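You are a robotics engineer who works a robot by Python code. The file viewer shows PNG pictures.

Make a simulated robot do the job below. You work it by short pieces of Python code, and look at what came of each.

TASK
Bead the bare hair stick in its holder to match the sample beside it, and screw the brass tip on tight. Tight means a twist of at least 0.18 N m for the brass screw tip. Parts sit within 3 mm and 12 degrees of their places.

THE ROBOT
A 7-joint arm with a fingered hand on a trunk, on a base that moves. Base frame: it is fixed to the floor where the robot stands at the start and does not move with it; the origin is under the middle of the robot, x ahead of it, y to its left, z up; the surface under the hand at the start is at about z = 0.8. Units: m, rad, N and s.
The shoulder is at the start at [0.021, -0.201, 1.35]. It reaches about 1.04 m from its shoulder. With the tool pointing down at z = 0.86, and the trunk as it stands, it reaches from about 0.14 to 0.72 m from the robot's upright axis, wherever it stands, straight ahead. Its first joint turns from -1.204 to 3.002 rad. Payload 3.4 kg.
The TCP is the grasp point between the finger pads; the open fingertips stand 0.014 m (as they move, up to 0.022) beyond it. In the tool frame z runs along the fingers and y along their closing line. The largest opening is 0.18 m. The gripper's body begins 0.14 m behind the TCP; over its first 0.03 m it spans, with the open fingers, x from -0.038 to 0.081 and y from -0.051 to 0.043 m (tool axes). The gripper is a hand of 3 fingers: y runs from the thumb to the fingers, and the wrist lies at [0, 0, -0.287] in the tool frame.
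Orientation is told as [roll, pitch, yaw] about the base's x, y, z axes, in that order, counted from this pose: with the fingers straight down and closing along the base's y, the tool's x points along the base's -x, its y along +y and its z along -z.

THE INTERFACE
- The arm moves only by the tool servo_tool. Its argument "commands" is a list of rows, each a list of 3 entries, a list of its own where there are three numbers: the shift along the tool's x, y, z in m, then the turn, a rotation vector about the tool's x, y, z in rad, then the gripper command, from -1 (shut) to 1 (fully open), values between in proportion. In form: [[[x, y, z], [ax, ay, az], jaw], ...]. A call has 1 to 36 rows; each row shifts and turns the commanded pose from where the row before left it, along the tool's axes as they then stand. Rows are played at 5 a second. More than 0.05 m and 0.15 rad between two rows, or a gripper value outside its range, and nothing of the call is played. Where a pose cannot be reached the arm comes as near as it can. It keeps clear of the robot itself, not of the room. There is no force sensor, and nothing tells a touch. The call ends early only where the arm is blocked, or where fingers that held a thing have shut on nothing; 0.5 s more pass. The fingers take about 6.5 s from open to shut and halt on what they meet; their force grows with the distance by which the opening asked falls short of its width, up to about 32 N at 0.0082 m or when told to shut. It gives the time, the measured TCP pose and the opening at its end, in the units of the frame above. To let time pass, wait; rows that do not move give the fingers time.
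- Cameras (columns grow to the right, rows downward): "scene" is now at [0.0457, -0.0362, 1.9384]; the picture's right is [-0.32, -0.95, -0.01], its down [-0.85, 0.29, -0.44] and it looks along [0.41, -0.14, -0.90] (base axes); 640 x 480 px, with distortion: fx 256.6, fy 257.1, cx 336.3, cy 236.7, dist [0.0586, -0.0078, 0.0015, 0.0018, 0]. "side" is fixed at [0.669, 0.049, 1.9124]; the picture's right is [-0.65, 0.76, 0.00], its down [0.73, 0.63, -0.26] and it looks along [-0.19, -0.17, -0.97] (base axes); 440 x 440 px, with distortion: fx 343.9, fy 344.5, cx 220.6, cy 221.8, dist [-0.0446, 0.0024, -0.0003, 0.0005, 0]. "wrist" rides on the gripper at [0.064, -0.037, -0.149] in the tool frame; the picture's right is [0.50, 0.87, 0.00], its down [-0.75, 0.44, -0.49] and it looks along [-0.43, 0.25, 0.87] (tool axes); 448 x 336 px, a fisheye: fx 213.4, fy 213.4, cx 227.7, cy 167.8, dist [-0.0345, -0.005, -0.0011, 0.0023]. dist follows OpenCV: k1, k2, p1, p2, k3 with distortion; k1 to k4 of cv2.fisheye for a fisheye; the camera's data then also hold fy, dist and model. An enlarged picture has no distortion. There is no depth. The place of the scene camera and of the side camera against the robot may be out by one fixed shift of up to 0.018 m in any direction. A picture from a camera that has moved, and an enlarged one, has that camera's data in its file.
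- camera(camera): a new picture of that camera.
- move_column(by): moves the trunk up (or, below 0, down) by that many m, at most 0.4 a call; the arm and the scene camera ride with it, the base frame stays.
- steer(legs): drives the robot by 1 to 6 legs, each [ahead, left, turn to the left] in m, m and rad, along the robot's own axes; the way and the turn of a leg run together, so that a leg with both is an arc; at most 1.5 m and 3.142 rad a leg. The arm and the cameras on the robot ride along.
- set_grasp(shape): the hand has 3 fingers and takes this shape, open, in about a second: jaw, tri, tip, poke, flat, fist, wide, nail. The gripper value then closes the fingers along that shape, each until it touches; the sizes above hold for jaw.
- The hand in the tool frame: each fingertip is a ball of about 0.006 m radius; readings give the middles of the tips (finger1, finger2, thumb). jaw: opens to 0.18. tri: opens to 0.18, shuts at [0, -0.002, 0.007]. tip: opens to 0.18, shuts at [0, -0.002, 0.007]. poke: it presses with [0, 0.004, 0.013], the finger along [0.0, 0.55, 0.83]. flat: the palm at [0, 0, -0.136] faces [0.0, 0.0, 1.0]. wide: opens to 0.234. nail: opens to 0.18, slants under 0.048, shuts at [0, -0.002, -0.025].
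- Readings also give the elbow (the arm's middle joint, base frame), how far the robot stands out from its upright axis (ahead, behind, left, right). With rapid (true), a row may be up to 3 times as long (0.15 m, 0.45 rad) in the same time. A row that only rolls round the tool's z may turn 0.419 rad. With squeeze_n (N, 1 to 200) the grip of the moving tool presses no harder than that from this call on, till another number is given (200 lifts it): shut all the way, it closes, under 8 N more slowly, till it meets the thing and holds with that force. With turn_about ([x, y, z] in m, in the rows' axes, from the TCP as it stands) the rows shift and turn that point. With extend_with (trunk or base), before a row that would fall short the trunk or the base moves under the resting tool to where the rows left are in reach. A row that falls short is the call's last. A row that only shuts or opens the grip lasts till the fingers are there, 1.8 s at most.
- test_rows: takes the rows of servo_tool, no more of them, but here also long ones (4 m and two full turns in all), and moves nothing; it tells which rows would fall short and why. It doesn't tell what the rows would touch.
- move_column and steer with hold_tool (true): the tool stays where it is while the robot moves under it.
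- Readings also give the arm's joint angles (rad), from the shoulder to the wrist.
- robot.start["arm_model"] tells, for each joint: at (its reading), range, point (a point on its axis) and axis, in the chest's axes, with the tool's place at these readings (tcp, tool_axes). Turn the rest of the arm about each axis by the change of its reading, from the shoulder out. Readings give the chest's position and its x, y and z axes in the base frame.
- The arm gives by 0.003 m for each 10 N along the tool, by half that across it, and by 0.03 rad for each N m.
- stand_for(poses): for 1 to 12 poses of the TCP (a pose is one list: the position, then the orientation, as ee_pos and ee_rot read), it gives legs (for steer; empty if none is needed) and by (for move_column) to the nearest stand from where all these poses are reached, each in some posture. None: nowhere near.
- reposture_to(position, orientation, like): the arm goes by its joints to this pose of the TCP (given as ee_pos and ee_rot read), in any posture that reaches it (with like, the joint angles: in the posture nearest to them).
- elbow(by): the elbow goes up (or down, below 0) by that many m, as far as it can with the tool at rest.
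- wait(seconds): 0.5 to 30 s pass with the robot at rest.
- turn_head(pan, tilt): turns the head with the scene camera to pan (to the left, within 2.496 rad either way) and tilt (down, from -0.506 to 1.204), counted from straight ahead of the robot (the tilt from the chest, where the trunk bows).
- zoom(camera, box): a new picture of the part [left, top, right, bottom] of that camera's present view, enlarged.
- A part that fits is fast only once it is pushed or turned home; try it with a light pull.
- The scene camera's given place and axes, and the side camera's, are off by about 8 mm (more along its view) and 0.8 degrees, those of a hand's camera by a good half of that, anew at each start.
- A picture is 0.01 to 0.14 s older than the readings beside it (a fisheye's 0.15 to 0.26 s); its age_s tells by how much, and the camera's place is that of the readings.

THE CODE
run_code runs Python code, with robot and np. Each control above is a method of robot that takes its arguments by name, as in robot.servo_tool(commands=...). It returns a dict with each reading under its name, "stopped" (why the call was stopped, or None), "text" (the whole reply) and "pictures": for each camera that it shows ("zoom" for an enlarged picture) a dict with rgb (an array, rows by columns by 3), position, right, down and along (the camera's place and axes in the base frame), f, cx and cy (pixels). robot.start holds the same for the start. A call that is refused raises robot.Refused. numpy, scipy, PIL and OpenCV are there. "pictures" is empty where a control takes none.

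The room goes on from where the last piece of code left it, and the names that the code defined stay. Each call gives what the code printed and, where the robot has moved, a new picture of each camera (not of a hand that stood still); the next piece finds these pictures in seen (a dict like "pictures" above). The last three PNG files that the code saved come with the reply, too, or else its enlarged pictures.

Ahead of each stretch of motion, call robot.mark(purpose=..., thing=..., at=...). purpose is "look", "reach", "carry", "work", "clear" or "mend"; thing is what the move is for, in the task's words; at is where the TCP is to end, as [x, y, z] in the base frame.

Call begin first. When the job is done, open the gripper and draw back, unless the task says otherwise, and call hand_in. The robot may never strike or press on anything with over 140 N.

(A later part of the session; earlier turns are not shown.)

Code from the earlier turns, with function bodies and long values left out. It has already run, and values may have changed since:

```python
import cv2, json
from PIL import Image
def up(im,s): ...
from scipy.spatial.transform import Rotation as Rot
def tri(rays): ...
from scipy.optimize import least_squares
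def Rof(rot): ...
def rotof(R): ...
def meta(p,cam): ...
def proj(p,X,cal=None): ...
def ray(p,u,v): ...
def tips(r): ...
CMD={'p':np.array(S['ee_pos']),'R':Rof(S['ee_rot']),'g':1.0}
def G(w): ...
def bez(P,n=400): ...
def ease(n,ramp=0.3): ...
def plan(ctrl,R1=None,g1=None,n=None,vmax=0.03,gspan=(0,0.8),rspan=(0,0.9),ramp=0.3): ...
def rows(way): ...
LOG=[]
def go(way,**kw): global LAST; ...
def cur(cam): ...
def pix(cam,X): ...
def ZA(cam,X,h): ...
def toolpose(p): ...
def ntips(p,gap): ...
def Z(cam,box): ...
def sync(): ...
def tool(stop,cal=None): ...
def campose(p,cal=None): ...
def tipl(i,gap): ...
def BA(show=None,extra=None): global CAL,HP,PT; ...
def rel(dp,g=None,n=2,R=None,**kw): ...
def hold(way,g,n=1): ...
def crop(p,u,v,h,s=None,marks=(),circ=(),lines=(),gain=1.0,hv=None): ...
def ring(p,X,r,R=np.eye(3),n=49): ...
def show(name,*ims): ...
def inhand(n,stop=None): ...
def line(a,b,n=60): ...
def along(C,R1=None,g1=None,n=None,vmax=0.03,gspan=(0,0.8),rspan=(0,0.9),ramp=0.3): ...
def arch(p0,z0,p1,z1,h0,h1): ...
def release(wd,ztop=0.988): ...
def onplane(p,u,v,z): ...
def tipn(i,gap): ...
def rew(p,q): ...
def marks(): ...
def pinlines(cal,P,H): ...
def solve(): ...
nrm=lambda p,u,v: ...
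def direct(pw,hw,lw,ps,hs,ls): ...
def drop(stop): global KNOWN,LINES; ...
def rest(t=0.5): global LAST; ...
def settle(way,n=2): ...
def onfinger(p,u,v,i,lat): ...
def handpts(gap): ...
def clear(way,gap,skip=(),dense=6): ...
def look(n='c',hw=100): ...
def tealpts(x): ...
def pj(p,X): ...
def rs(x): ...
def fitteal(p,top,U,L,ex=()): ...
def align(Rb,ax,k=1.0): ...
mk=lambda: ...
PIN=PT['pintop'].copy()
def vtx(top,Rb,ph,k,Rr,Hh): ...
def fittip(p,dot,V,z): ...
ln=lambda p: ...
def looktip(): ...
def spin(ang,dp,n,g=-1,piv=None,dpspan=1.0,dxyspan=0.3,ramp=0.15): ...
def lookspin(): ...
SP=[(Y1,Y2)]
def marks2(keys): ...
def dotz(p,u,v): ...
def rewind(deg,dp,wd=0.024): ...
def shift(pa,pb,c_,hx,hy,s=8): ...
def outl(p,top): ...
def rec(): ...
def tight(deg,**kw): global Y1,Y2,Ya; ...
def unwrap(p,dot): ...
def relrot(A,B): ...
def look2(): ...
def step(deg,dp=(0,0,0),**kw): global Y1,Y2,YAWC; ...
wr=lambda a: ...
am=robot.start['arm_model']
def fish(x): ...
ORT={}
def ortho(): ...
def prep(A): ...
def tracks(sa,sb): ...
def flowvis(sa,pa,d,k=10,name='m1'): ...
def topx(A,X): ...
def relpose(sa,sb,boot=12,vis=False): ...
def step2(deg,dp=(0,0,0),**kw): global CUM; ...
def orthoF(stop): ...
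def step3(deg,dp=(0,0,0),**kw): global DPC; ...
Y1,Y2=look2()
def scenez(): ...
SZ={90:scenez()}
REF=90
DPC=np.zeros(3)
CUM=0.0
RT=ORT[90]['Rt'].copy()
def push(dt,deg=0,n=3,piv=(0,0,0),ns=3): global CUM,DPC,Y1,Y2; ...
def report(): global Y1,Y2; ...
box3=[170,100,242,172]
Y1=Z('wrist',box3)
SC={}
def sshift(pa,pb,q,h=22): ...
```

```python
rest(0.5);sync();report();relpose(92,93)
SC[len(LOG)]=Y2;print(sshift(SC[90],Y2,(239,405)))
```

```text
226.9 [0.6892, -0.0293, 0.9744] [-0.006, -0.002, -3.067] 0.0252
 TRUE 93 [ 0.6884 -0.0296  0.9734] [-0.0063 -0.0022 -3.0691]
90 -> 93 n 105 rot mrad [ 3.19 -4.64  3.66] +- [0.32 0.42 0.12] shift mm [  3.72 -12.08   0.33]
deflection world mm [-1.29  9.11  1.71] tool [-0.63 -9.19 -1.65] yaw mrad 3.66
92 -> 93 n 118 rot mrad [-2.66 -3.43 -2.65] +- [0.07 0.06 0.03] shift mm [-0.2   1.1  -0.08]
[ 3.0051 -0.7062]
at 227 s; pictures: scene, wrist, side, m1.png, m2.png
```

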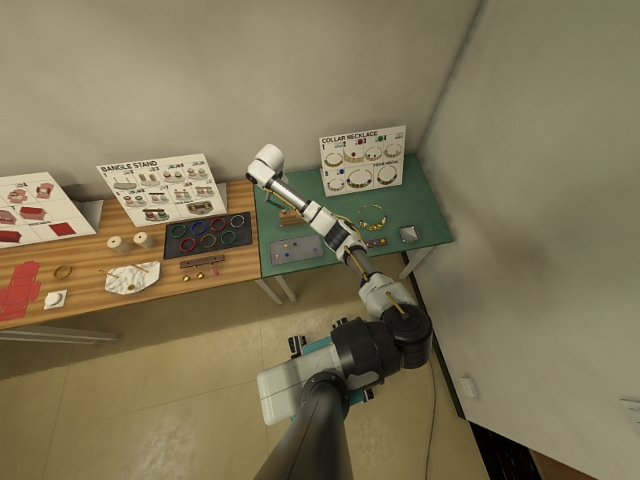

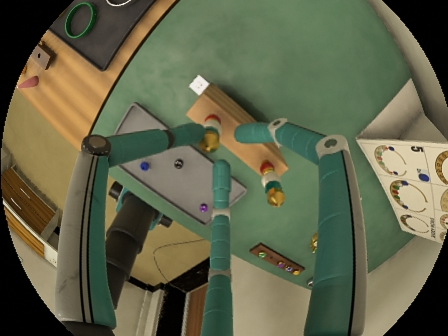

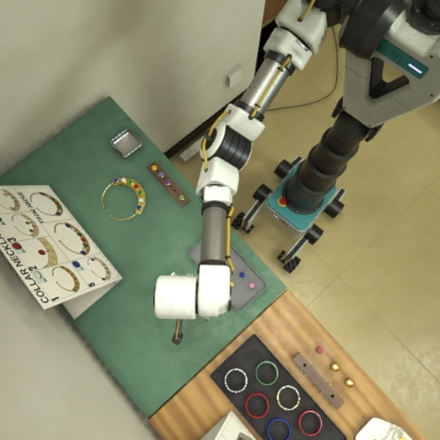

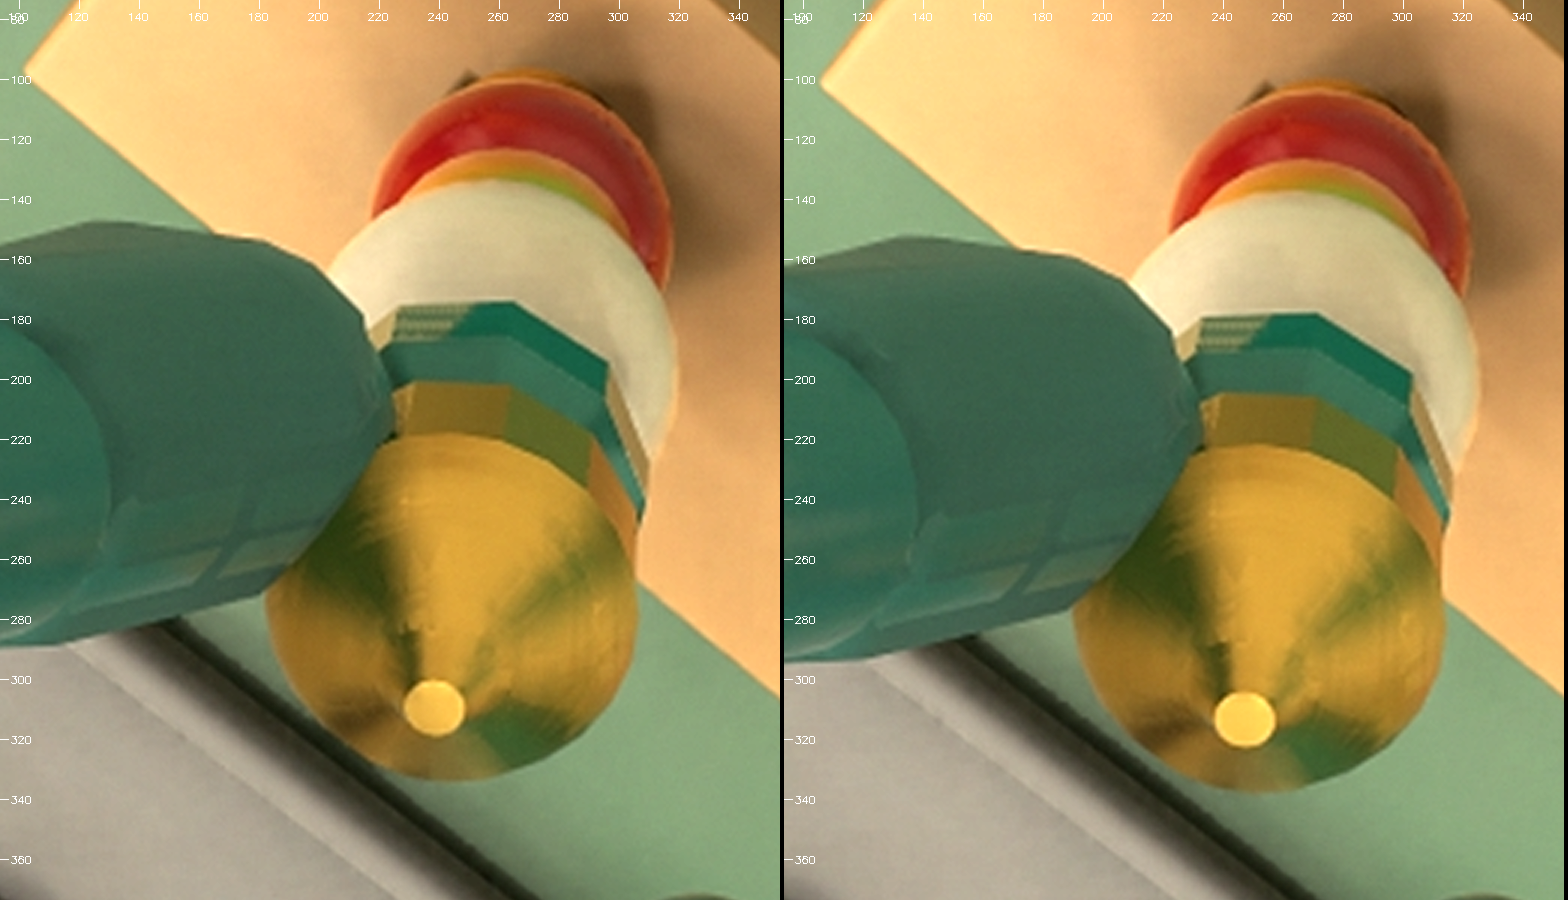

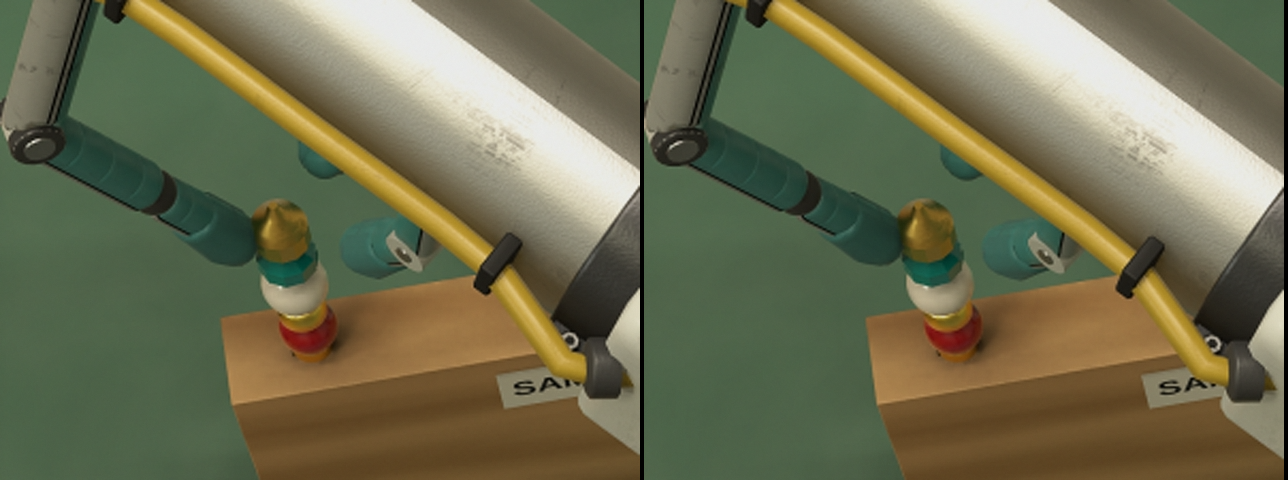

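```python
push([0.003,-0.0007,0],n=2)
SC[len(LOG)]=Y2;print(sshift(SC[90],Y2,(239,405)));relpose(93,94)
```

```text
t 228.0 stopped None 
 cmd [ 0.6913 -0.0287  0.9734] [-0.0063 -0.0022 -3.0691] 
 got [0.6947, -0.0299, 0.9728] [-0.005, 0.002, -3.071] gap 0.0242 
 tips [[0.0155, 0.0102, 0.0068], [-0.0157, 0.0103, 0.0066], [-0.0001, -0.0186, 0.0066]] 
 q [1.047, 0.007, -0.744, 1.072, 0.67, -1.885, 2.175] elbow [0.3652, -0.1825, 1.1739] chest [0.0073, 0.0011, 1.3492]
 TRUE 94 [ 0.6939 -0.0293  0.9726] [-0.0044  0.0001 -3.0723]
90 -> 94 n 108 rot mrad [ 2.56 -5.84  0.51] +- [0.21 0.22 0.13] shift mm [  9.12 -12.21  -0.1 ]
deflection world mm [1.18 8.07 1.28] tool [ 1.73 -7.98 -1.24] yaw mrad 0.51
[ 2.9332 -0.4464]
93 -> 94 n 110 rot mrad [-0.76 -1.42 -3.53] +- [0.11 0.09 0.07] shift mm [ 5.35 -0.08 -0.48]
at 228 s; pictures: scene, wrist, side, m1.png, m2.png
```

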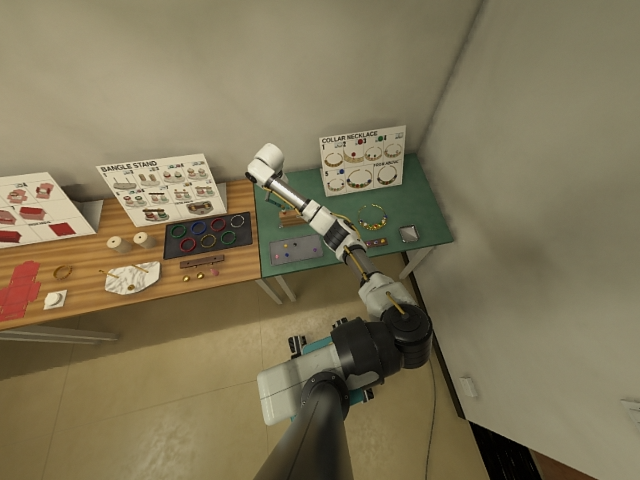

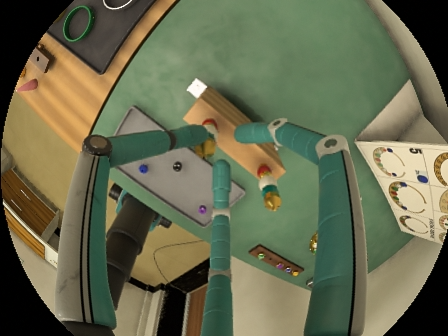

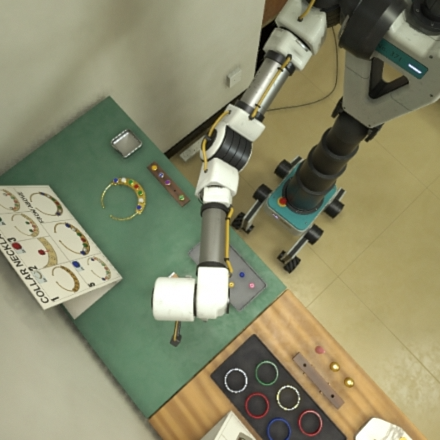

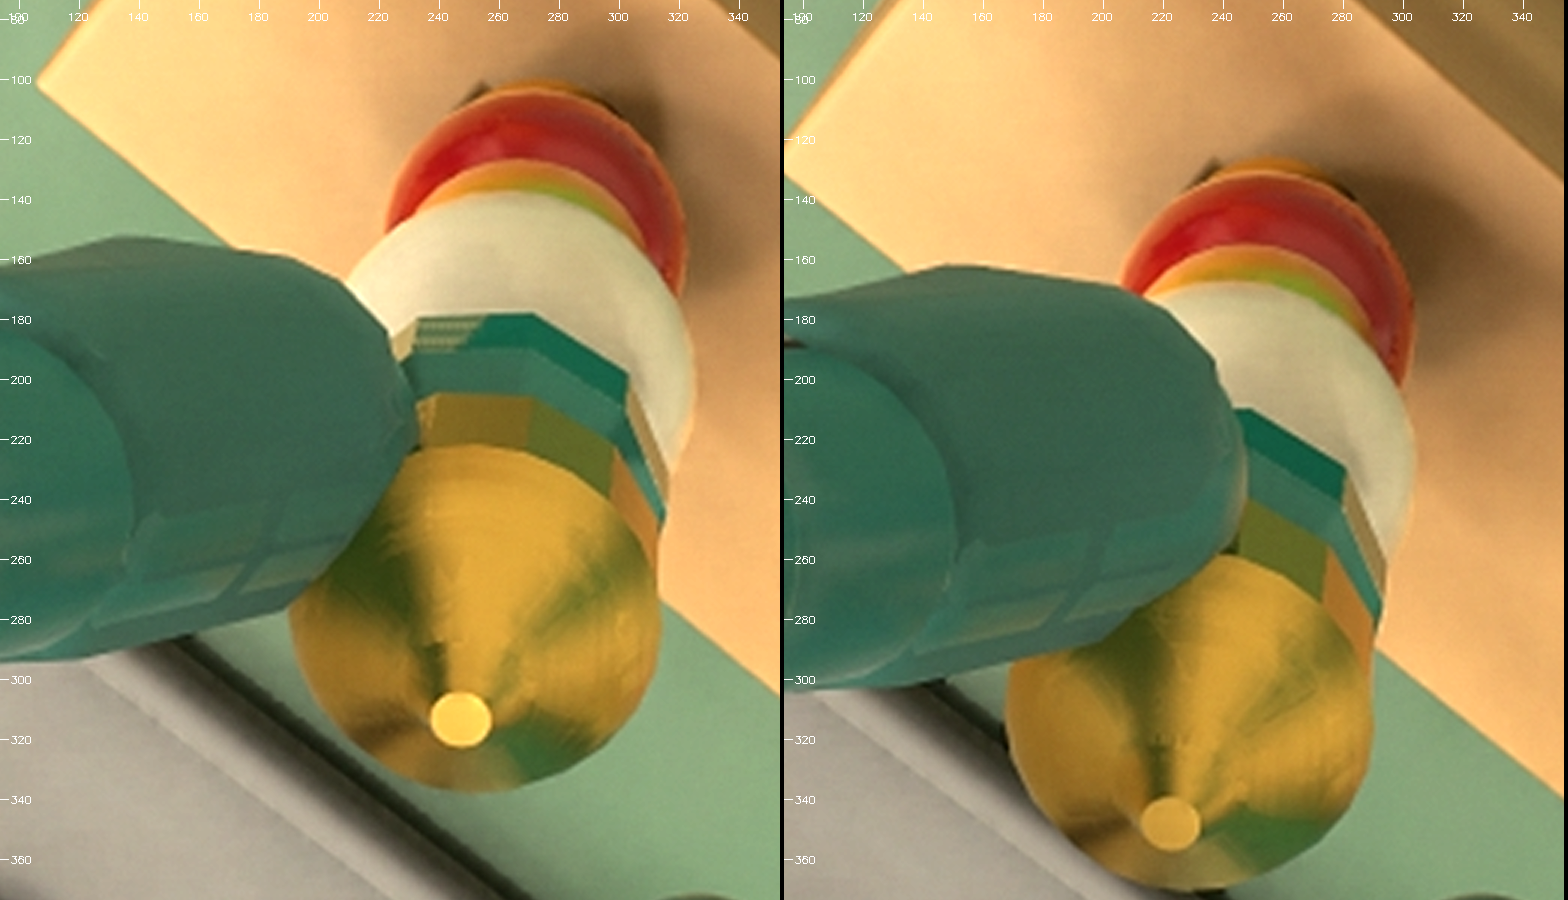

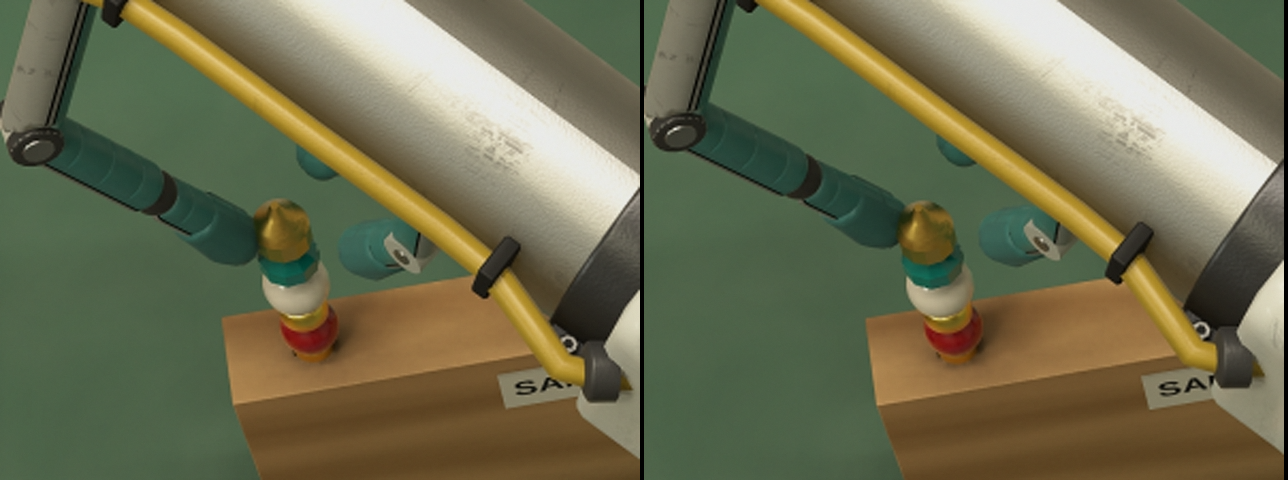

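```python
def hp8(p):
    f=np.log(p['rgb'].astype(np.float32).mean(2)+10);h=cv2.GaussianBlur(f,(0,0),1.2)-cv2.GaussianBlur(f,(0,0),6);return np.clip(128+127*np.tanh(h/0.3),0,255).astype(np.uint8)
def chest(sa,sb):
    Xs=[];Ds=[]
    for pa_,pb_ in zip(SZ[sa],SZ[sb]):
        ia,ib=hp8(pa_),hp8(pb_);mk=np.zeros(ia.shape,np.uint8);mk[25:-25,25:-25]=1
        a=cv2.goodFeaturesToTrack(ia,60,0.08,14,mask=mk,blockSize=11);kw=dict(winSize=(21,21),maxLevel=3,criteria=(3,50,0.001))
        b,st,_=cv2.calcOpticalFlowPyrLK(ia,ib,a,None,**kw);c,st2,_=cv2.calcOpticalFlowPyrLK(ib,ia,b,None,**kw)
        ok=(st[:,0]==1)&(np.linalg.norm(c-a,axis=2)[:,0]<0.1)
        for q,w_ in zip(a[ok,0],b[ok,0]):
            Xs.append(onplane(pa_,q[0],q[1],0.82));Ds.append((w_-[pb_['cx'],pb_['cy']])/pb_['f'])
    Xs,Ds=np.array(Xs),np.array(Ds);oc,Rc=campose(SZ[sa][0]);P0=np.array([0.686,-0.025,0.973])
    def res(x):
        dR=Rot.from_rotvec(x[3:]).as_matrix();d=(Xs-(P0+x[:3]+dR@(oc-P0)))@(dR@Rc);return ((d[:,:2]/d[:,2:]-Ds)*1500/0.15).ravel()
    s_=least_squares(res,np.zeros(6),x_scale=1e-3,loss='soft_l1');s_=least_squares(res,s_.x,x_scale=1e-3,loss='cauchy')
    print('trunk',sa,sb,'n',len(Xs),'shift at TCP mm',np.round(s_.x[:3]*1000,2),'rot mrad',np.round(s_.x[3:]*1000,2),'med res',np.round(np.median(np.abs(s_.fun)),2));return s_.x
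for s_ in (91,92,93,94): chest(90,s_)
def fk(q):
    T=np.eye(4)
    for i in range(7):
        Ri=Rot.from_rotvec(np.array(am['axis'][i])*(q[i]-am['at'][i])).as_matrix();Ti=np.eye(4);Ti[:3,:3]=Ri;Ti[:3,3]=np.array(am['point'][i])-Ri@am['point'][i];T=T@Ti
    return T[:3,:3]@am['tcp']+T[:3,3],T[:3,:3]@np.array(am['tool_axes']).T
for i in range(77,len(LOG)):
    r_=LOG[i][1];p_,R_=fk(r_['joint angles']);Cx=np.array(r_['chest axes']).T;pw=np.array(r_['chest position'])+Cx@p_
    U,_,Vt=np.linalg.svd(Cx@R_)
    print(i+1,'tcp-fk mm',np.round((np.array(r_['ee_pos'])-pw)*1000,1),'rot',np.round(Rot.from_matrix(Rof(r_['ee_rot'])@(U@Vt).T).as_rotvec()*1000,1),'chest',r_['chest position'],r_['chest axes'][0],r_['chest axes'][1],r_['robot x, y, heading'])
```

```text
trunk 90 91 n 215 shift at TCP mm [-0.17  0.52  0.64] rot mrad [-0.36 -0.32  0.29] med res 0.28
trunk 90 92 n 213 shift at TCP mm [-0.03  3.14  0.55] rot mrad [-2.31 -0.01  1.14] med res 1.07
trunk 90 93 n 213 shift at TCP mm [0.05 3.51 0.51] rot mrad [-2.64  0.1   1.22] med res 1.23
trunk 90 94 n 212 shift at TCP mm [0.63 3.42 0.06] rot mrad [-2.83  0.29  0.95] med res 0.99
78 tcp-fk mm [-0.2 -8.1 -3. ] rot [ 3.9  1.3 -0.8] chest [0.006, -0.0023, 1.3503] [1.0, 0.0, -0.0076] [0.0, 1.0, 0.0021] [0.0013, -0.0005, 0.001]
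79 tcp-fk mm [ 1.9 -8.  -0.8] rot [ 6.3 -0.4  0.8] chest [0.0062, -0.0023, 1.3503] [1.0, 0.0, -0.0078] [0.0, 1.0, 0.0021] [0.0013, -0.0005, 0.001]
80 tcp-fk mm [ 0.6 -6.3 -2.1] rot [6.8 3.1 1. ] chest [0.0064, -0.0022, 1.3503] [1.0, 0.0, -0.008] [0.0, 1.0, 0.0021] [0.0013, -0.0005, 0.001]
81 tcp-fk mm [ 1.1 -5.5 -0.6] rot [ 9.8 -0.1 -2.8] chest [0.0102, -0.0002, 1.3484] [0.9999, 0.0, -0.0109] [0.0, 1.0, 0.0002] [0.0015, -0.0006, 0.001]
82 tcp-fk mm [ 1.3 -6.8 -0.4] rot [ 5.7 -1.   0.1] chest [0.006, -0.0029, 1.3478] [1.0, 0.0, -0.0077] [0.0, 1.0, 0.0021] [0.0013, -0.0005, 0.001]
83 tcp-fk mm [ 1.2 -5.3  1.4] rot [7.7 2.1 0.1] chest [0.006, -0.0028, 1.3478] [1.0, 0.0, -0.0077] [0.0, 1.0, 0.002] [0.0013, -0.0005, 0.001]
84 tcp-fk mm [ 1.5 -6.8 -1.1] rot [ 9.2  2.5 -0.6] chest [0.0056, -0.0027, 1.3478] [1.0, 0.0, -0.0074] [0.0, 1.0, 0.0019] [0.0013, -0.0005, 0.001]
85 tcp-fk mm [ 1.4 -7.  -0.6] rot [ 5.7  0.8 -2. ] chest [0.0056, -0.0013, 1.348] [1.0, 0.0, -0.0071] [0.0, 1.0, 0.0016] [0.0013, -0.0005, 0.001]
86 tcp-fk mm [ 1.4 -7.  -0.8] rot [ 5.7  0.7 -2. ] chest [0.0057, -0.0013, 1.3481] [1.0, 0.0, -0.0072] [0.0, 1.0, 0.0016] [0.0013, -0.0005, 0.001]
87 tcp-fk mm [ 0.4 -5.4 -3.3] rot [10.5  2.4  2.4] chest [0.0056, -0.0004, 1.3503] [1.0, 0.0002, -0.0076] [-0.0001, 1.0, 0.0006] [0.0013, -0.0004, 0.001]
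88 tcp-fk mm [ 1.7 -7.1 -0.9] rot [ 6.6 -1.1  0.6] chest [0.005, -0.0018, 1.3492] [1.0, 0.0, -0.0077] [0.0, 1.0, 0.0021] [0.0013, -0.0005, 0.001]
89 tcp-fk mm [ 0.7 -4.9 -0.8] rot [6.8 0.4 1.6] chest [0.0059, -0.0004, 1.3488] [1.0, 0.0, -0.0077] [0.0, 1.0, -0.0001] [0.0013, -0.0005, 0.001]
90 tcp-fk mm [ 1.2 -5.7 -1.5] rot [ 6.   0.3 -1.2] chest [0.0061, -0.0031, 1.3484] [1.0, 0.0, -0.0078] [0.0, 1.0, 0.0019] [0.0013, -0.0005, 0.001]
91 tcp-fk mm [ 0.4 -6.  -1.4] rot [ 5.6  1.9 -1.9] chest [0.0058, -0.002, 1.3489] [1.0, 0.0001, -0.0075] [-0.0001, 1.0, 0.0014] [0.0013, -0.0005, 0.001]
92 tcp-fk mm [-0.3 -6.5 -2. ] rot [ 8.   0.9 -2.9] chest [0.0057, 0.0027, 1.3485] [1.0, 0.0001, -0.0074] [-0.0001, 1.0, -0.0017] [0.0013, -0.0005, 0.001]
93 tcp-fk mm [ 1.1 -5.5 -0.8] rot [7.4 0.7 1.1] chest [0.0056, 0.003, 1.349] [1.0, 0.0001, -0.0075] [-0.0001, 1.0, -0.0021] [0.0013, -0.0005, 0.001]
94 tcp-fk mm [ 0.7 -3.6 -2. ] rot [ 7.9 -1.3  1.6] chest [0.0073, 0.0011, 1.3492] [1.0, 0.0, -0.0083] [0.0, 1.0, -0.0021] [0.0013, -0.0005, 0.001]
at 228 s; pictures: none, as the robot has not moved
```

```python
def wrench():
    s_=len(LOG);f=relpose(REF,s_,boot=3);c=chest(REF,s_);d=f[3:]-DPC-c[:3]-np.array([-0.00077,0,0.0001])
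    F=CMD['R'].T@d/np.array([0.00015,0.00015,0.0003]);print('force on hand, tool N',np.round(F,1),'arm rot mrad',np.round((f[:3]-c[3:]+[0,0,np.radians(CUM)])*1000,2));return F
push([-0.0008,0.005,0.0003],n=3);wrench()
```

```text
t 229.8 stopped None 
 cmd [ 0.6934 -0.0343  0.9723] [-0.0044  0.0001 -3.0723] 
 got [0.6927, -0.049, 0.9735] [0.005, -0.001, -3.076] gap 0.023 
 tips [[0.0155, 0.0102, 0.0068], [-0.0157, 0.0103, 0.0066], [0.0001, -0.0144, 0.0067]] 
 q [1.044, 0.021, -0.742, 1.082, 0.663, -1.897, 2.169] elbow [0.3632, -0.1874, 1.1764] chest [0.0057, -0.0046, 1.3495]
 TRUE 95 [ 0.6926 -0.0485  0.9724] [ 0.0067 -0.002  -3.0756]
90 -> 95 n 97 rot mrad [-7.47 -7.89 -4.41] +- [0.67 1.21 0.17] shift mm [  7.25 -30.51   0.13]
deflection world mm [-0.24 -5.19  1.83] tool [-0.59  5.17 -1.79] yaw mrad -4.41
90 -> 95 n 97 rot mrad [-7.47 -7.89 -4.41] +- [0.47 1.04 0.06] shift mm [  7.25 -30.51   0.13]
trunk 90 95 n 210 shift at TCP mm [-0.33 -1.77  0.8 ] rot mrad [ 1.29 -0.43 -0.66] med res 0.56
force on hand, tool N [ 4.2 23.1 -3. ] arm rot mrad [-8.76 -7.46 -3.75]
at 230 s; pictures: scene, wrist, side, m1.png, m2.png
```

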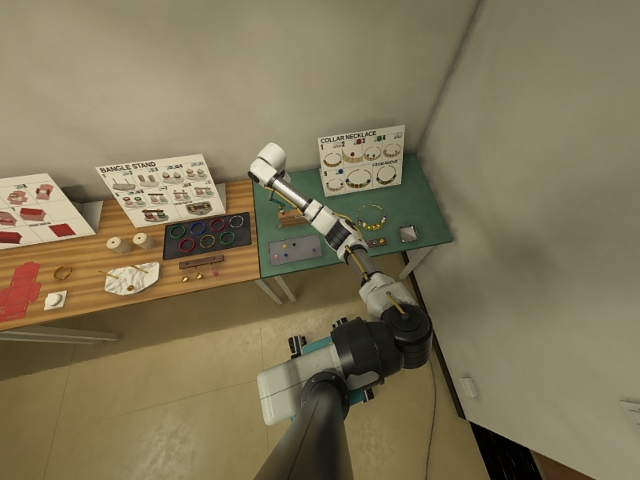

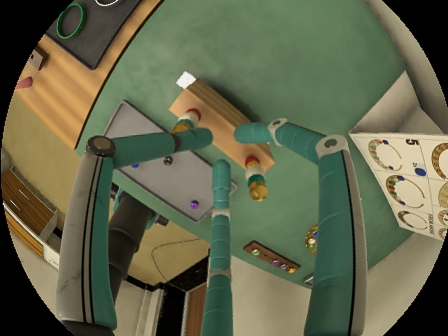

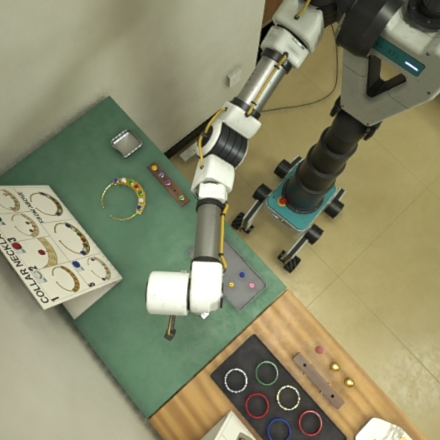

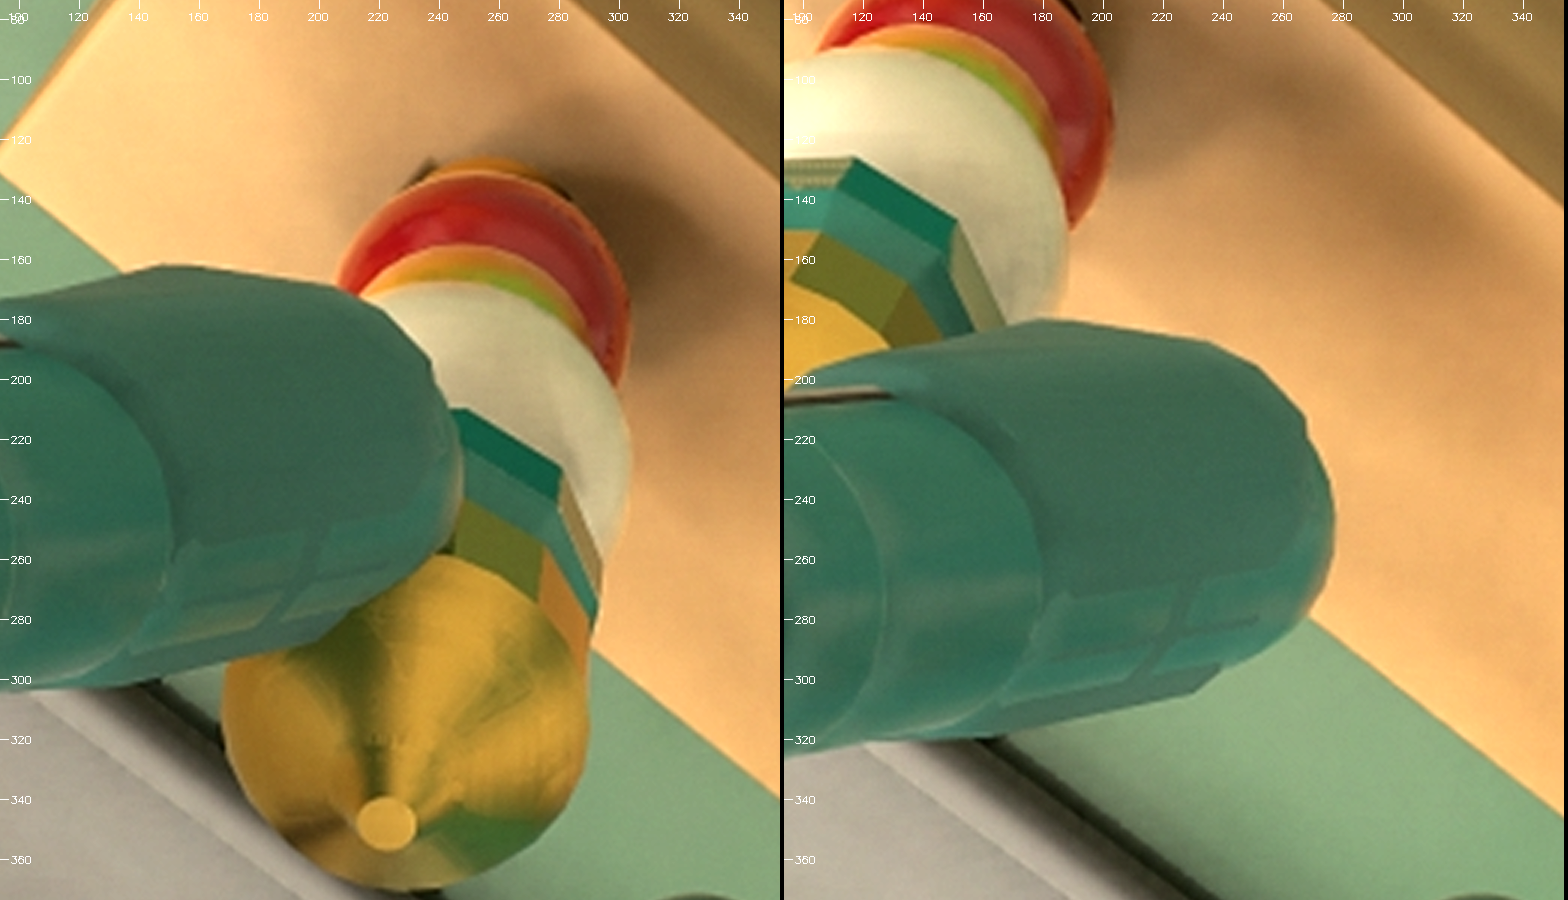

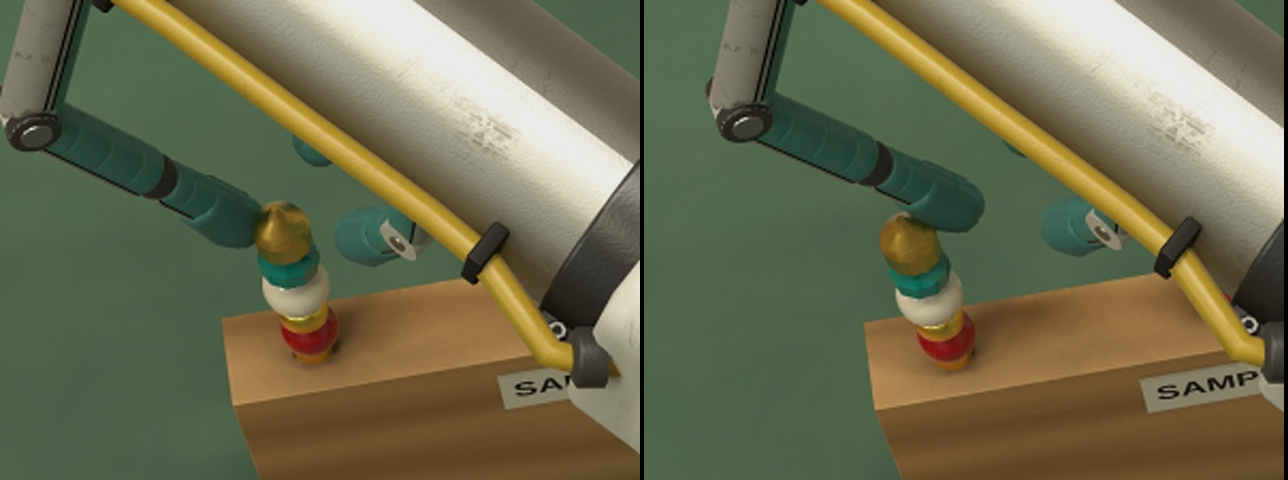

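```python
WZ={}
for a_,b_ in SP: WZ[a_['stop']]=a_
print(sorted(WZ))
DOT={78:(232.8,293.6),79:(232.3,306.7),80:(226.3,297.3),82:(234.7,284),83:(226.4,295.7),84:(245.5,309),85:(243.5,317),87:(278.5,331.5),88:(231.5,312.5),90:(243,298.7),91:(262,297),75:(216,296)}
ims=[]
for s_ in (75,78,80,82,83,85,88,90):
    p=WZ[s_];f=np.log(p['rgb'][...,:2].astype(np.float32).mean(2)+5);h=cv2.GaussianBlur(f,(0,0),0.6)-cv2.GaussianBlur(f,(0,0),2.5)
    g=np.clip(128+h*2500,0,255).astype(np.uint8);q=dict(rgb=np.dstack([g]*3));im=crop(q,DOT[s_][0]+2,DOT[s_][1]-42,75,s=3);cv2.putText(im,str(s_),(30,60),0,1,(255,0,0),2);ims.append(im)
Image.fromarray(np.vstack([np.hstack(ims[:4]),np.hstack(ims[4:])])).save('m1.png')
```

```text
[48, 49, 50, 51, 52, 54, 55, 56, 58, 59, 60, 61, 62, 64, 65, 66, 67, 69, 70, 71, 72, 73, 74, 75, 78, 79, 80, 81, 82, 83, 84, 85, 86, 87, 88, 89, 90, 91, 92, 93, 94, 95]
at 230 s; pictures: m1.png
```

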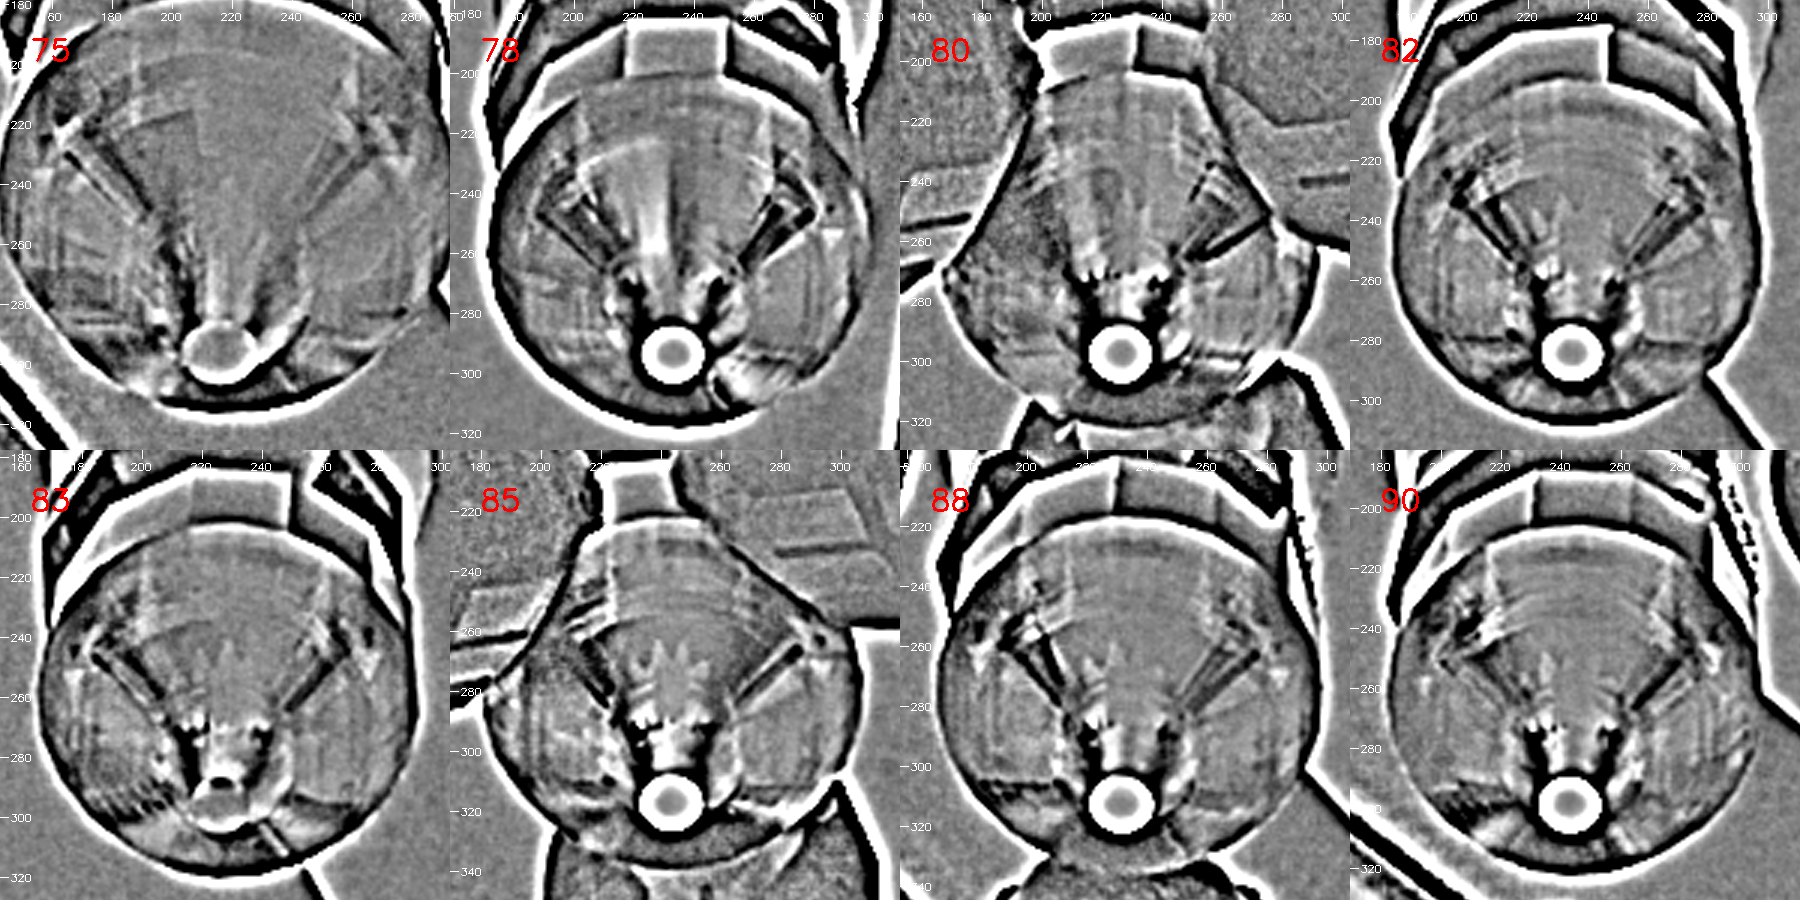

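```python
def unwrap(s_):
    p=WZ[s_];top=onplane(p,*DOT[s_],0.9795+{79:0.0025,84:0.0018,85:0.0018,87:0.0018}.get(s_,0))
    dz=np.linspace(-0.0098,-0.0025,70);rr=np.interp(dz,[-0.0100,-0.0065,-0.003,0],[0.0076,0.0058,0.0024,0.00125]);an=np.radians(np.arange(0,360,0.5))
    X=np.stack([top[0]+rr[:,None]*np.cos(-an),top[1]+rr[:,None]*np.sin(-an),top[2]+dz[:,None]+0*an],-1)
    oc,Rc=campose(p);x=(X-oc)@Rc;u=(p['cx']+p['f']*x[...,0]/x[...,2]).astype(np.float32);v=(p['cy']+p['f']*x[...,1]/x[...,2]).astype(np.float32)
    f=np.log(p['rgb'][...,:2].astype(np.float32).mean(2)+5);h=cv2.GaussianBlur(f,(0,0),0.5)-cv2.GaussianBlur(f,(0,0),1.3)
    h=h/np.sqrt(cv2.GaussianBlur(h*h,(0,0),3)+0.003**2)
    return cv2.remap(h,u,v,cv2.INTER_CUBIC)
UW={s_:unwrap(s_) for s_ in DOT}
import matplotlib;matplotlib.use('Agg');import matplotlib.pyplot as plt
prs=[(82,83),(88,90),(90,91),(82,85),(75,78),(78,80),(78,82),(75,82),(80,83),(83,88),(82,88),(82,90)]
fig,ax=plt.subplots(4,3,figsize=(15,11))
for a_x,(a,b) in zip(ax.ravel(),prs):
    A_=UW[a]-UW[a].mean(1,keepdims=True);B_=UW[b]-UW[b].mean(1,keepdims=True);sh=np.arange(-80,160)
    C=np.array([[np.mean(A_[6:-6]*np.roll(B_,-k,1)[6+j:64+j]) for k in sh] for j in range(-5,6)])/A_.std()/B_.std()
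    a_x.plot(sh/2,C.max(0));a_x.set_title(f'{a}->{b}');a_x.grid()
plt.tight_layout();plt.savefig('m1.png',dpi=90)
```

```text
Traceback (most recent call last):
  File "code146", line 10, in <module>
    import matplotlib;matplotlib.use('Agg');import matplotlib.pyplot as plt
    ^^^^^^^^^^^^^^^^^
ModuleNotFoundError: No module named 'matplotlib'
at 230 s; pictures: none, as the robot has not moved
```

```python
prs=[(82,83),(88,90),(90,91),(82,85),(75,78),(78,80),(78,82),(75,82),(80,83),(83,88),(82,88),(82,90)]
tl=[]
for a,b in prs:
    A_=UW[a]-UW[a].mean(1,keepdims=True);B_=UW[b]-UW[b].mean(1,keepdims=True);sh=np.arange(-80,160)
    C=np.array([[np.mean(A_[6:-6]*np.roll(B_,-k,1)[6+j:64+j]) for k in sh] for j in range(-3,4)])/A_.std()/B_.std();c=C.max(0)
    im=np.full((240,480,3),255,np.uint8)
    for d in range(-40,80,10): cv2.line(im,((d+40)*4,0),((d+40)*4,239),(200,200,200),1);cv2.putText(im,str(d),((d+40)*4+1,235),0,0.35,(0,0,0),1)
    cv2.polylines(im,[np.c_[np.arange(240)*2,220-c*400].astype(np.int32)],False,(0,0,255),1,cv2.LINE_AA);cv2.putText(im,f'{a}->{b}',(5,20),0,0.6,(255,0,0),1);tl.append(im)
Image.fromarray(np.vstack([np.hstack(tl[i:i+3]) for i in range(0,12,3)])).save('m1.png')
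Image.fromarray(cv2.resize(np.clip(128+50*np.vstack([np.pad(UW[s_],((0,3),(0,0))) for s_ in (75,78,80,82,83,85,88,90,91)]),0,255).astype(np.uint8),None,fx=2,fy=1.6)).save('m2.png')
```

```text
at 230 s; pictures: m1.png, m2.png
```

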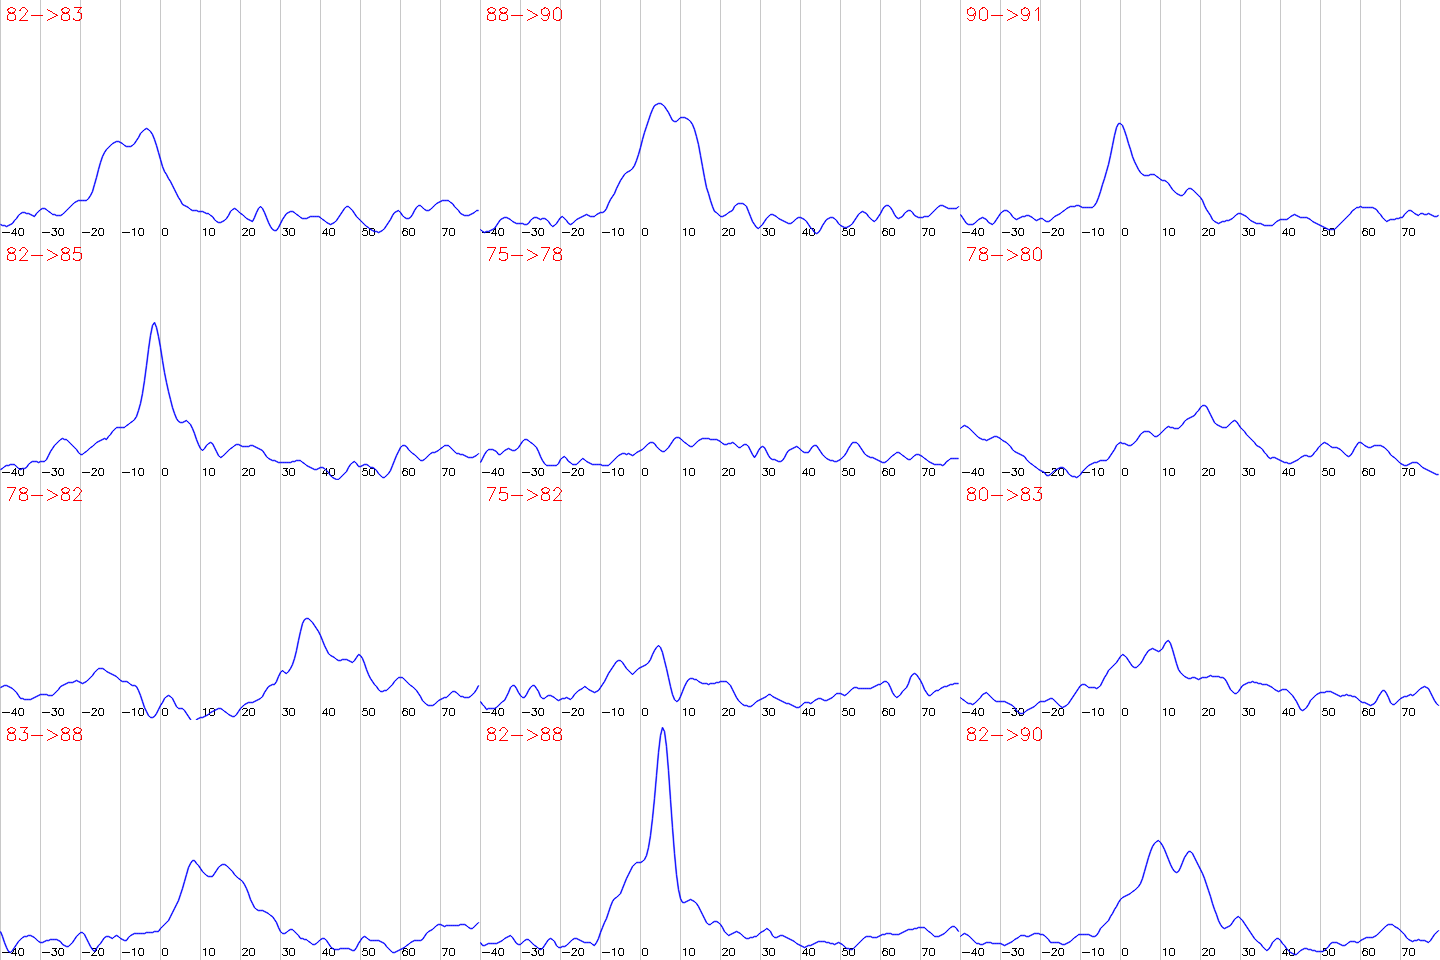

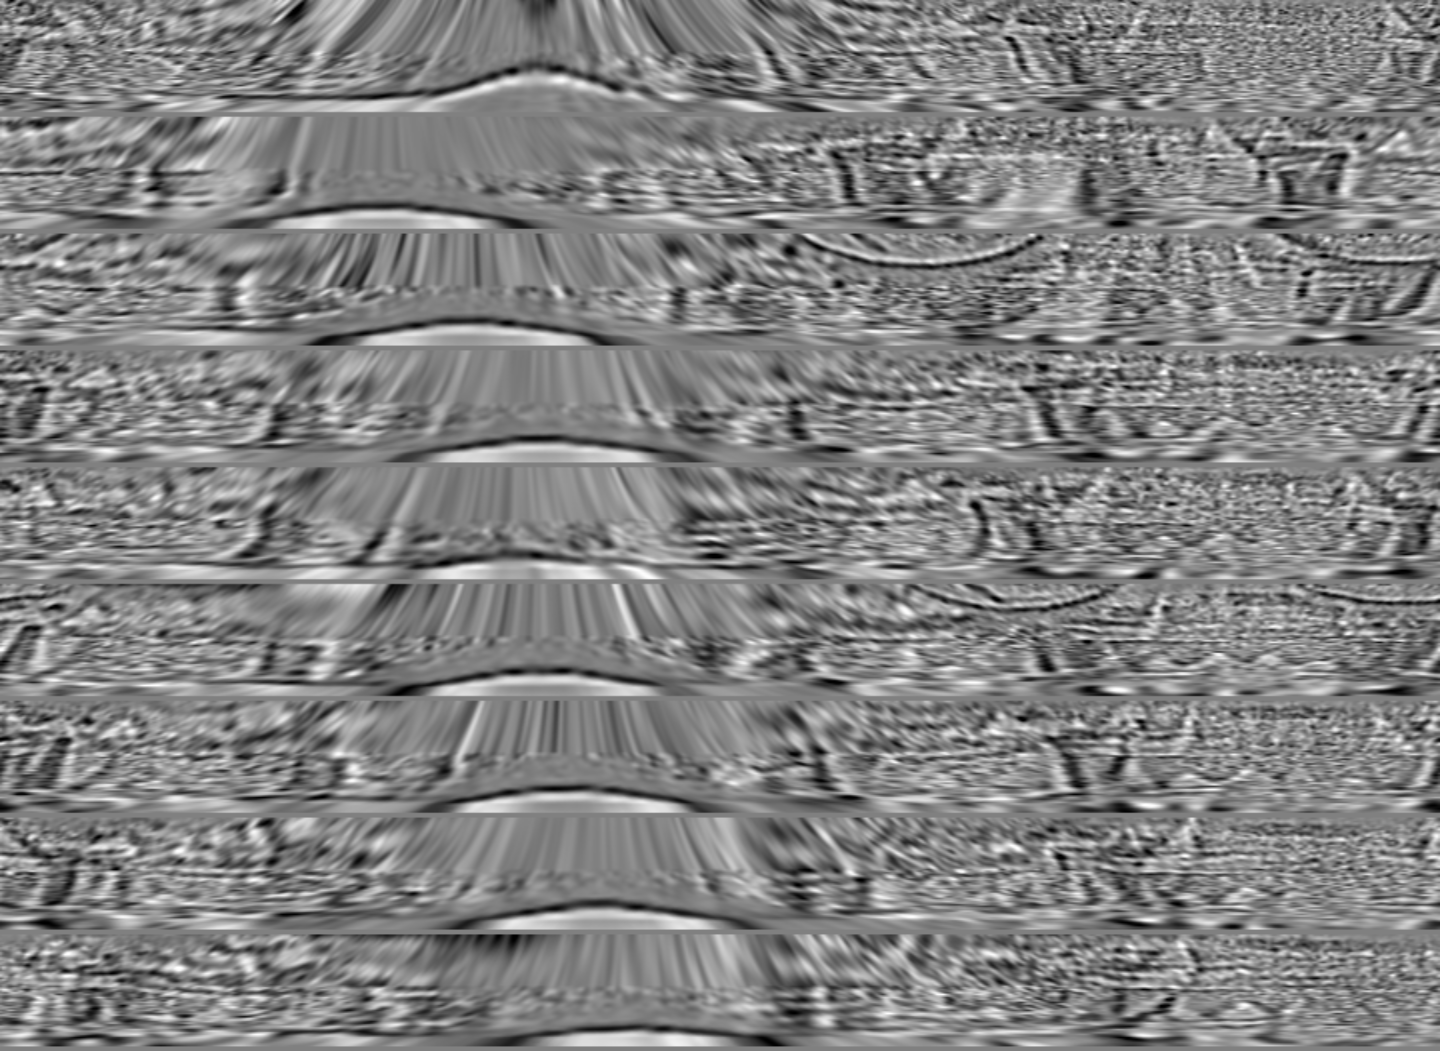

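```python
robot.mark(purpose='mend',thing='brass tip',at=[0.671,-0.033,0.973])
ob0=np.array([-0.00505,-0.0247]);th=np.array([0,-0.018])
path=[np.array([-0.011,-0.0235])]+[th+0.0168*np.array([np.cos(a),np.sin(a)]) for a in np.radians([180,150,120,90,60,35,18])]+[th+[0.016,0.004]]
way=[(CMD['p']+RT@np.r_[ob0-q,0],CMD['R'],CMD['g']) for q in path]
r=go(settle(way,4));sync()
REF=len(LOG);DPC=np.zeros(3);CUM=0.0
box3=[176,88,248,160];Y1,Y2=Z('wrist',box3),ZA('scene',PIN+[0,-0.012,-0.01],12);SP.append((Y1,Y2));ortho();SZ[REF]=scenez()
f=relpose(90,REF)
show('m1',crop(Y1,224,224,150,hv=150,s=3,gain=1.6),Y2['rgb'])
ps=marks2(['sampletop','c1','c4','c2','blackh'])
```

```text
t 232.6 stopped None 
 cmd [ 0.6709 -0.0394  0.9725] [ 0.0067 -0.002  -3.0756] 
 got [0.6723, -0.0357, 0.974] [0.003, -0.001, -3.075] gap 0.0242 
 tips [[0.0155, 0.0102, 0.0068], [-0.0157, 0.0103, 0.0066], [-0.0005, -0.0187, 0.0069]] 
 q [0.986, 0.023, -0.721, 1.199, 0.641, -1.953, 2.213] elbow [0.3503, -0.1897, 1.1563] chest [0.0056, -0.004, 1.3493]
 TRUE 96 [ 0.6708 -0.0341  0.9736] [ 0.0006 -0.002  -3.0748]
90 -> 96 n 88 rot mrad [-3.21 -3.8  -3.08] +- [0.47 0.44 0.13] shift mm [-14.49 -17.88  -0.21]
sampletop [206.8317 212.9068]
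c1 [232.5992 248.4981]
c4 [240.0148 245.5628]
c2 [210.1432 227.6277]
blackh [235.2457 227.9031]
at 233 s; pictures: scene, wrist, side, m1.png, m3.png
```

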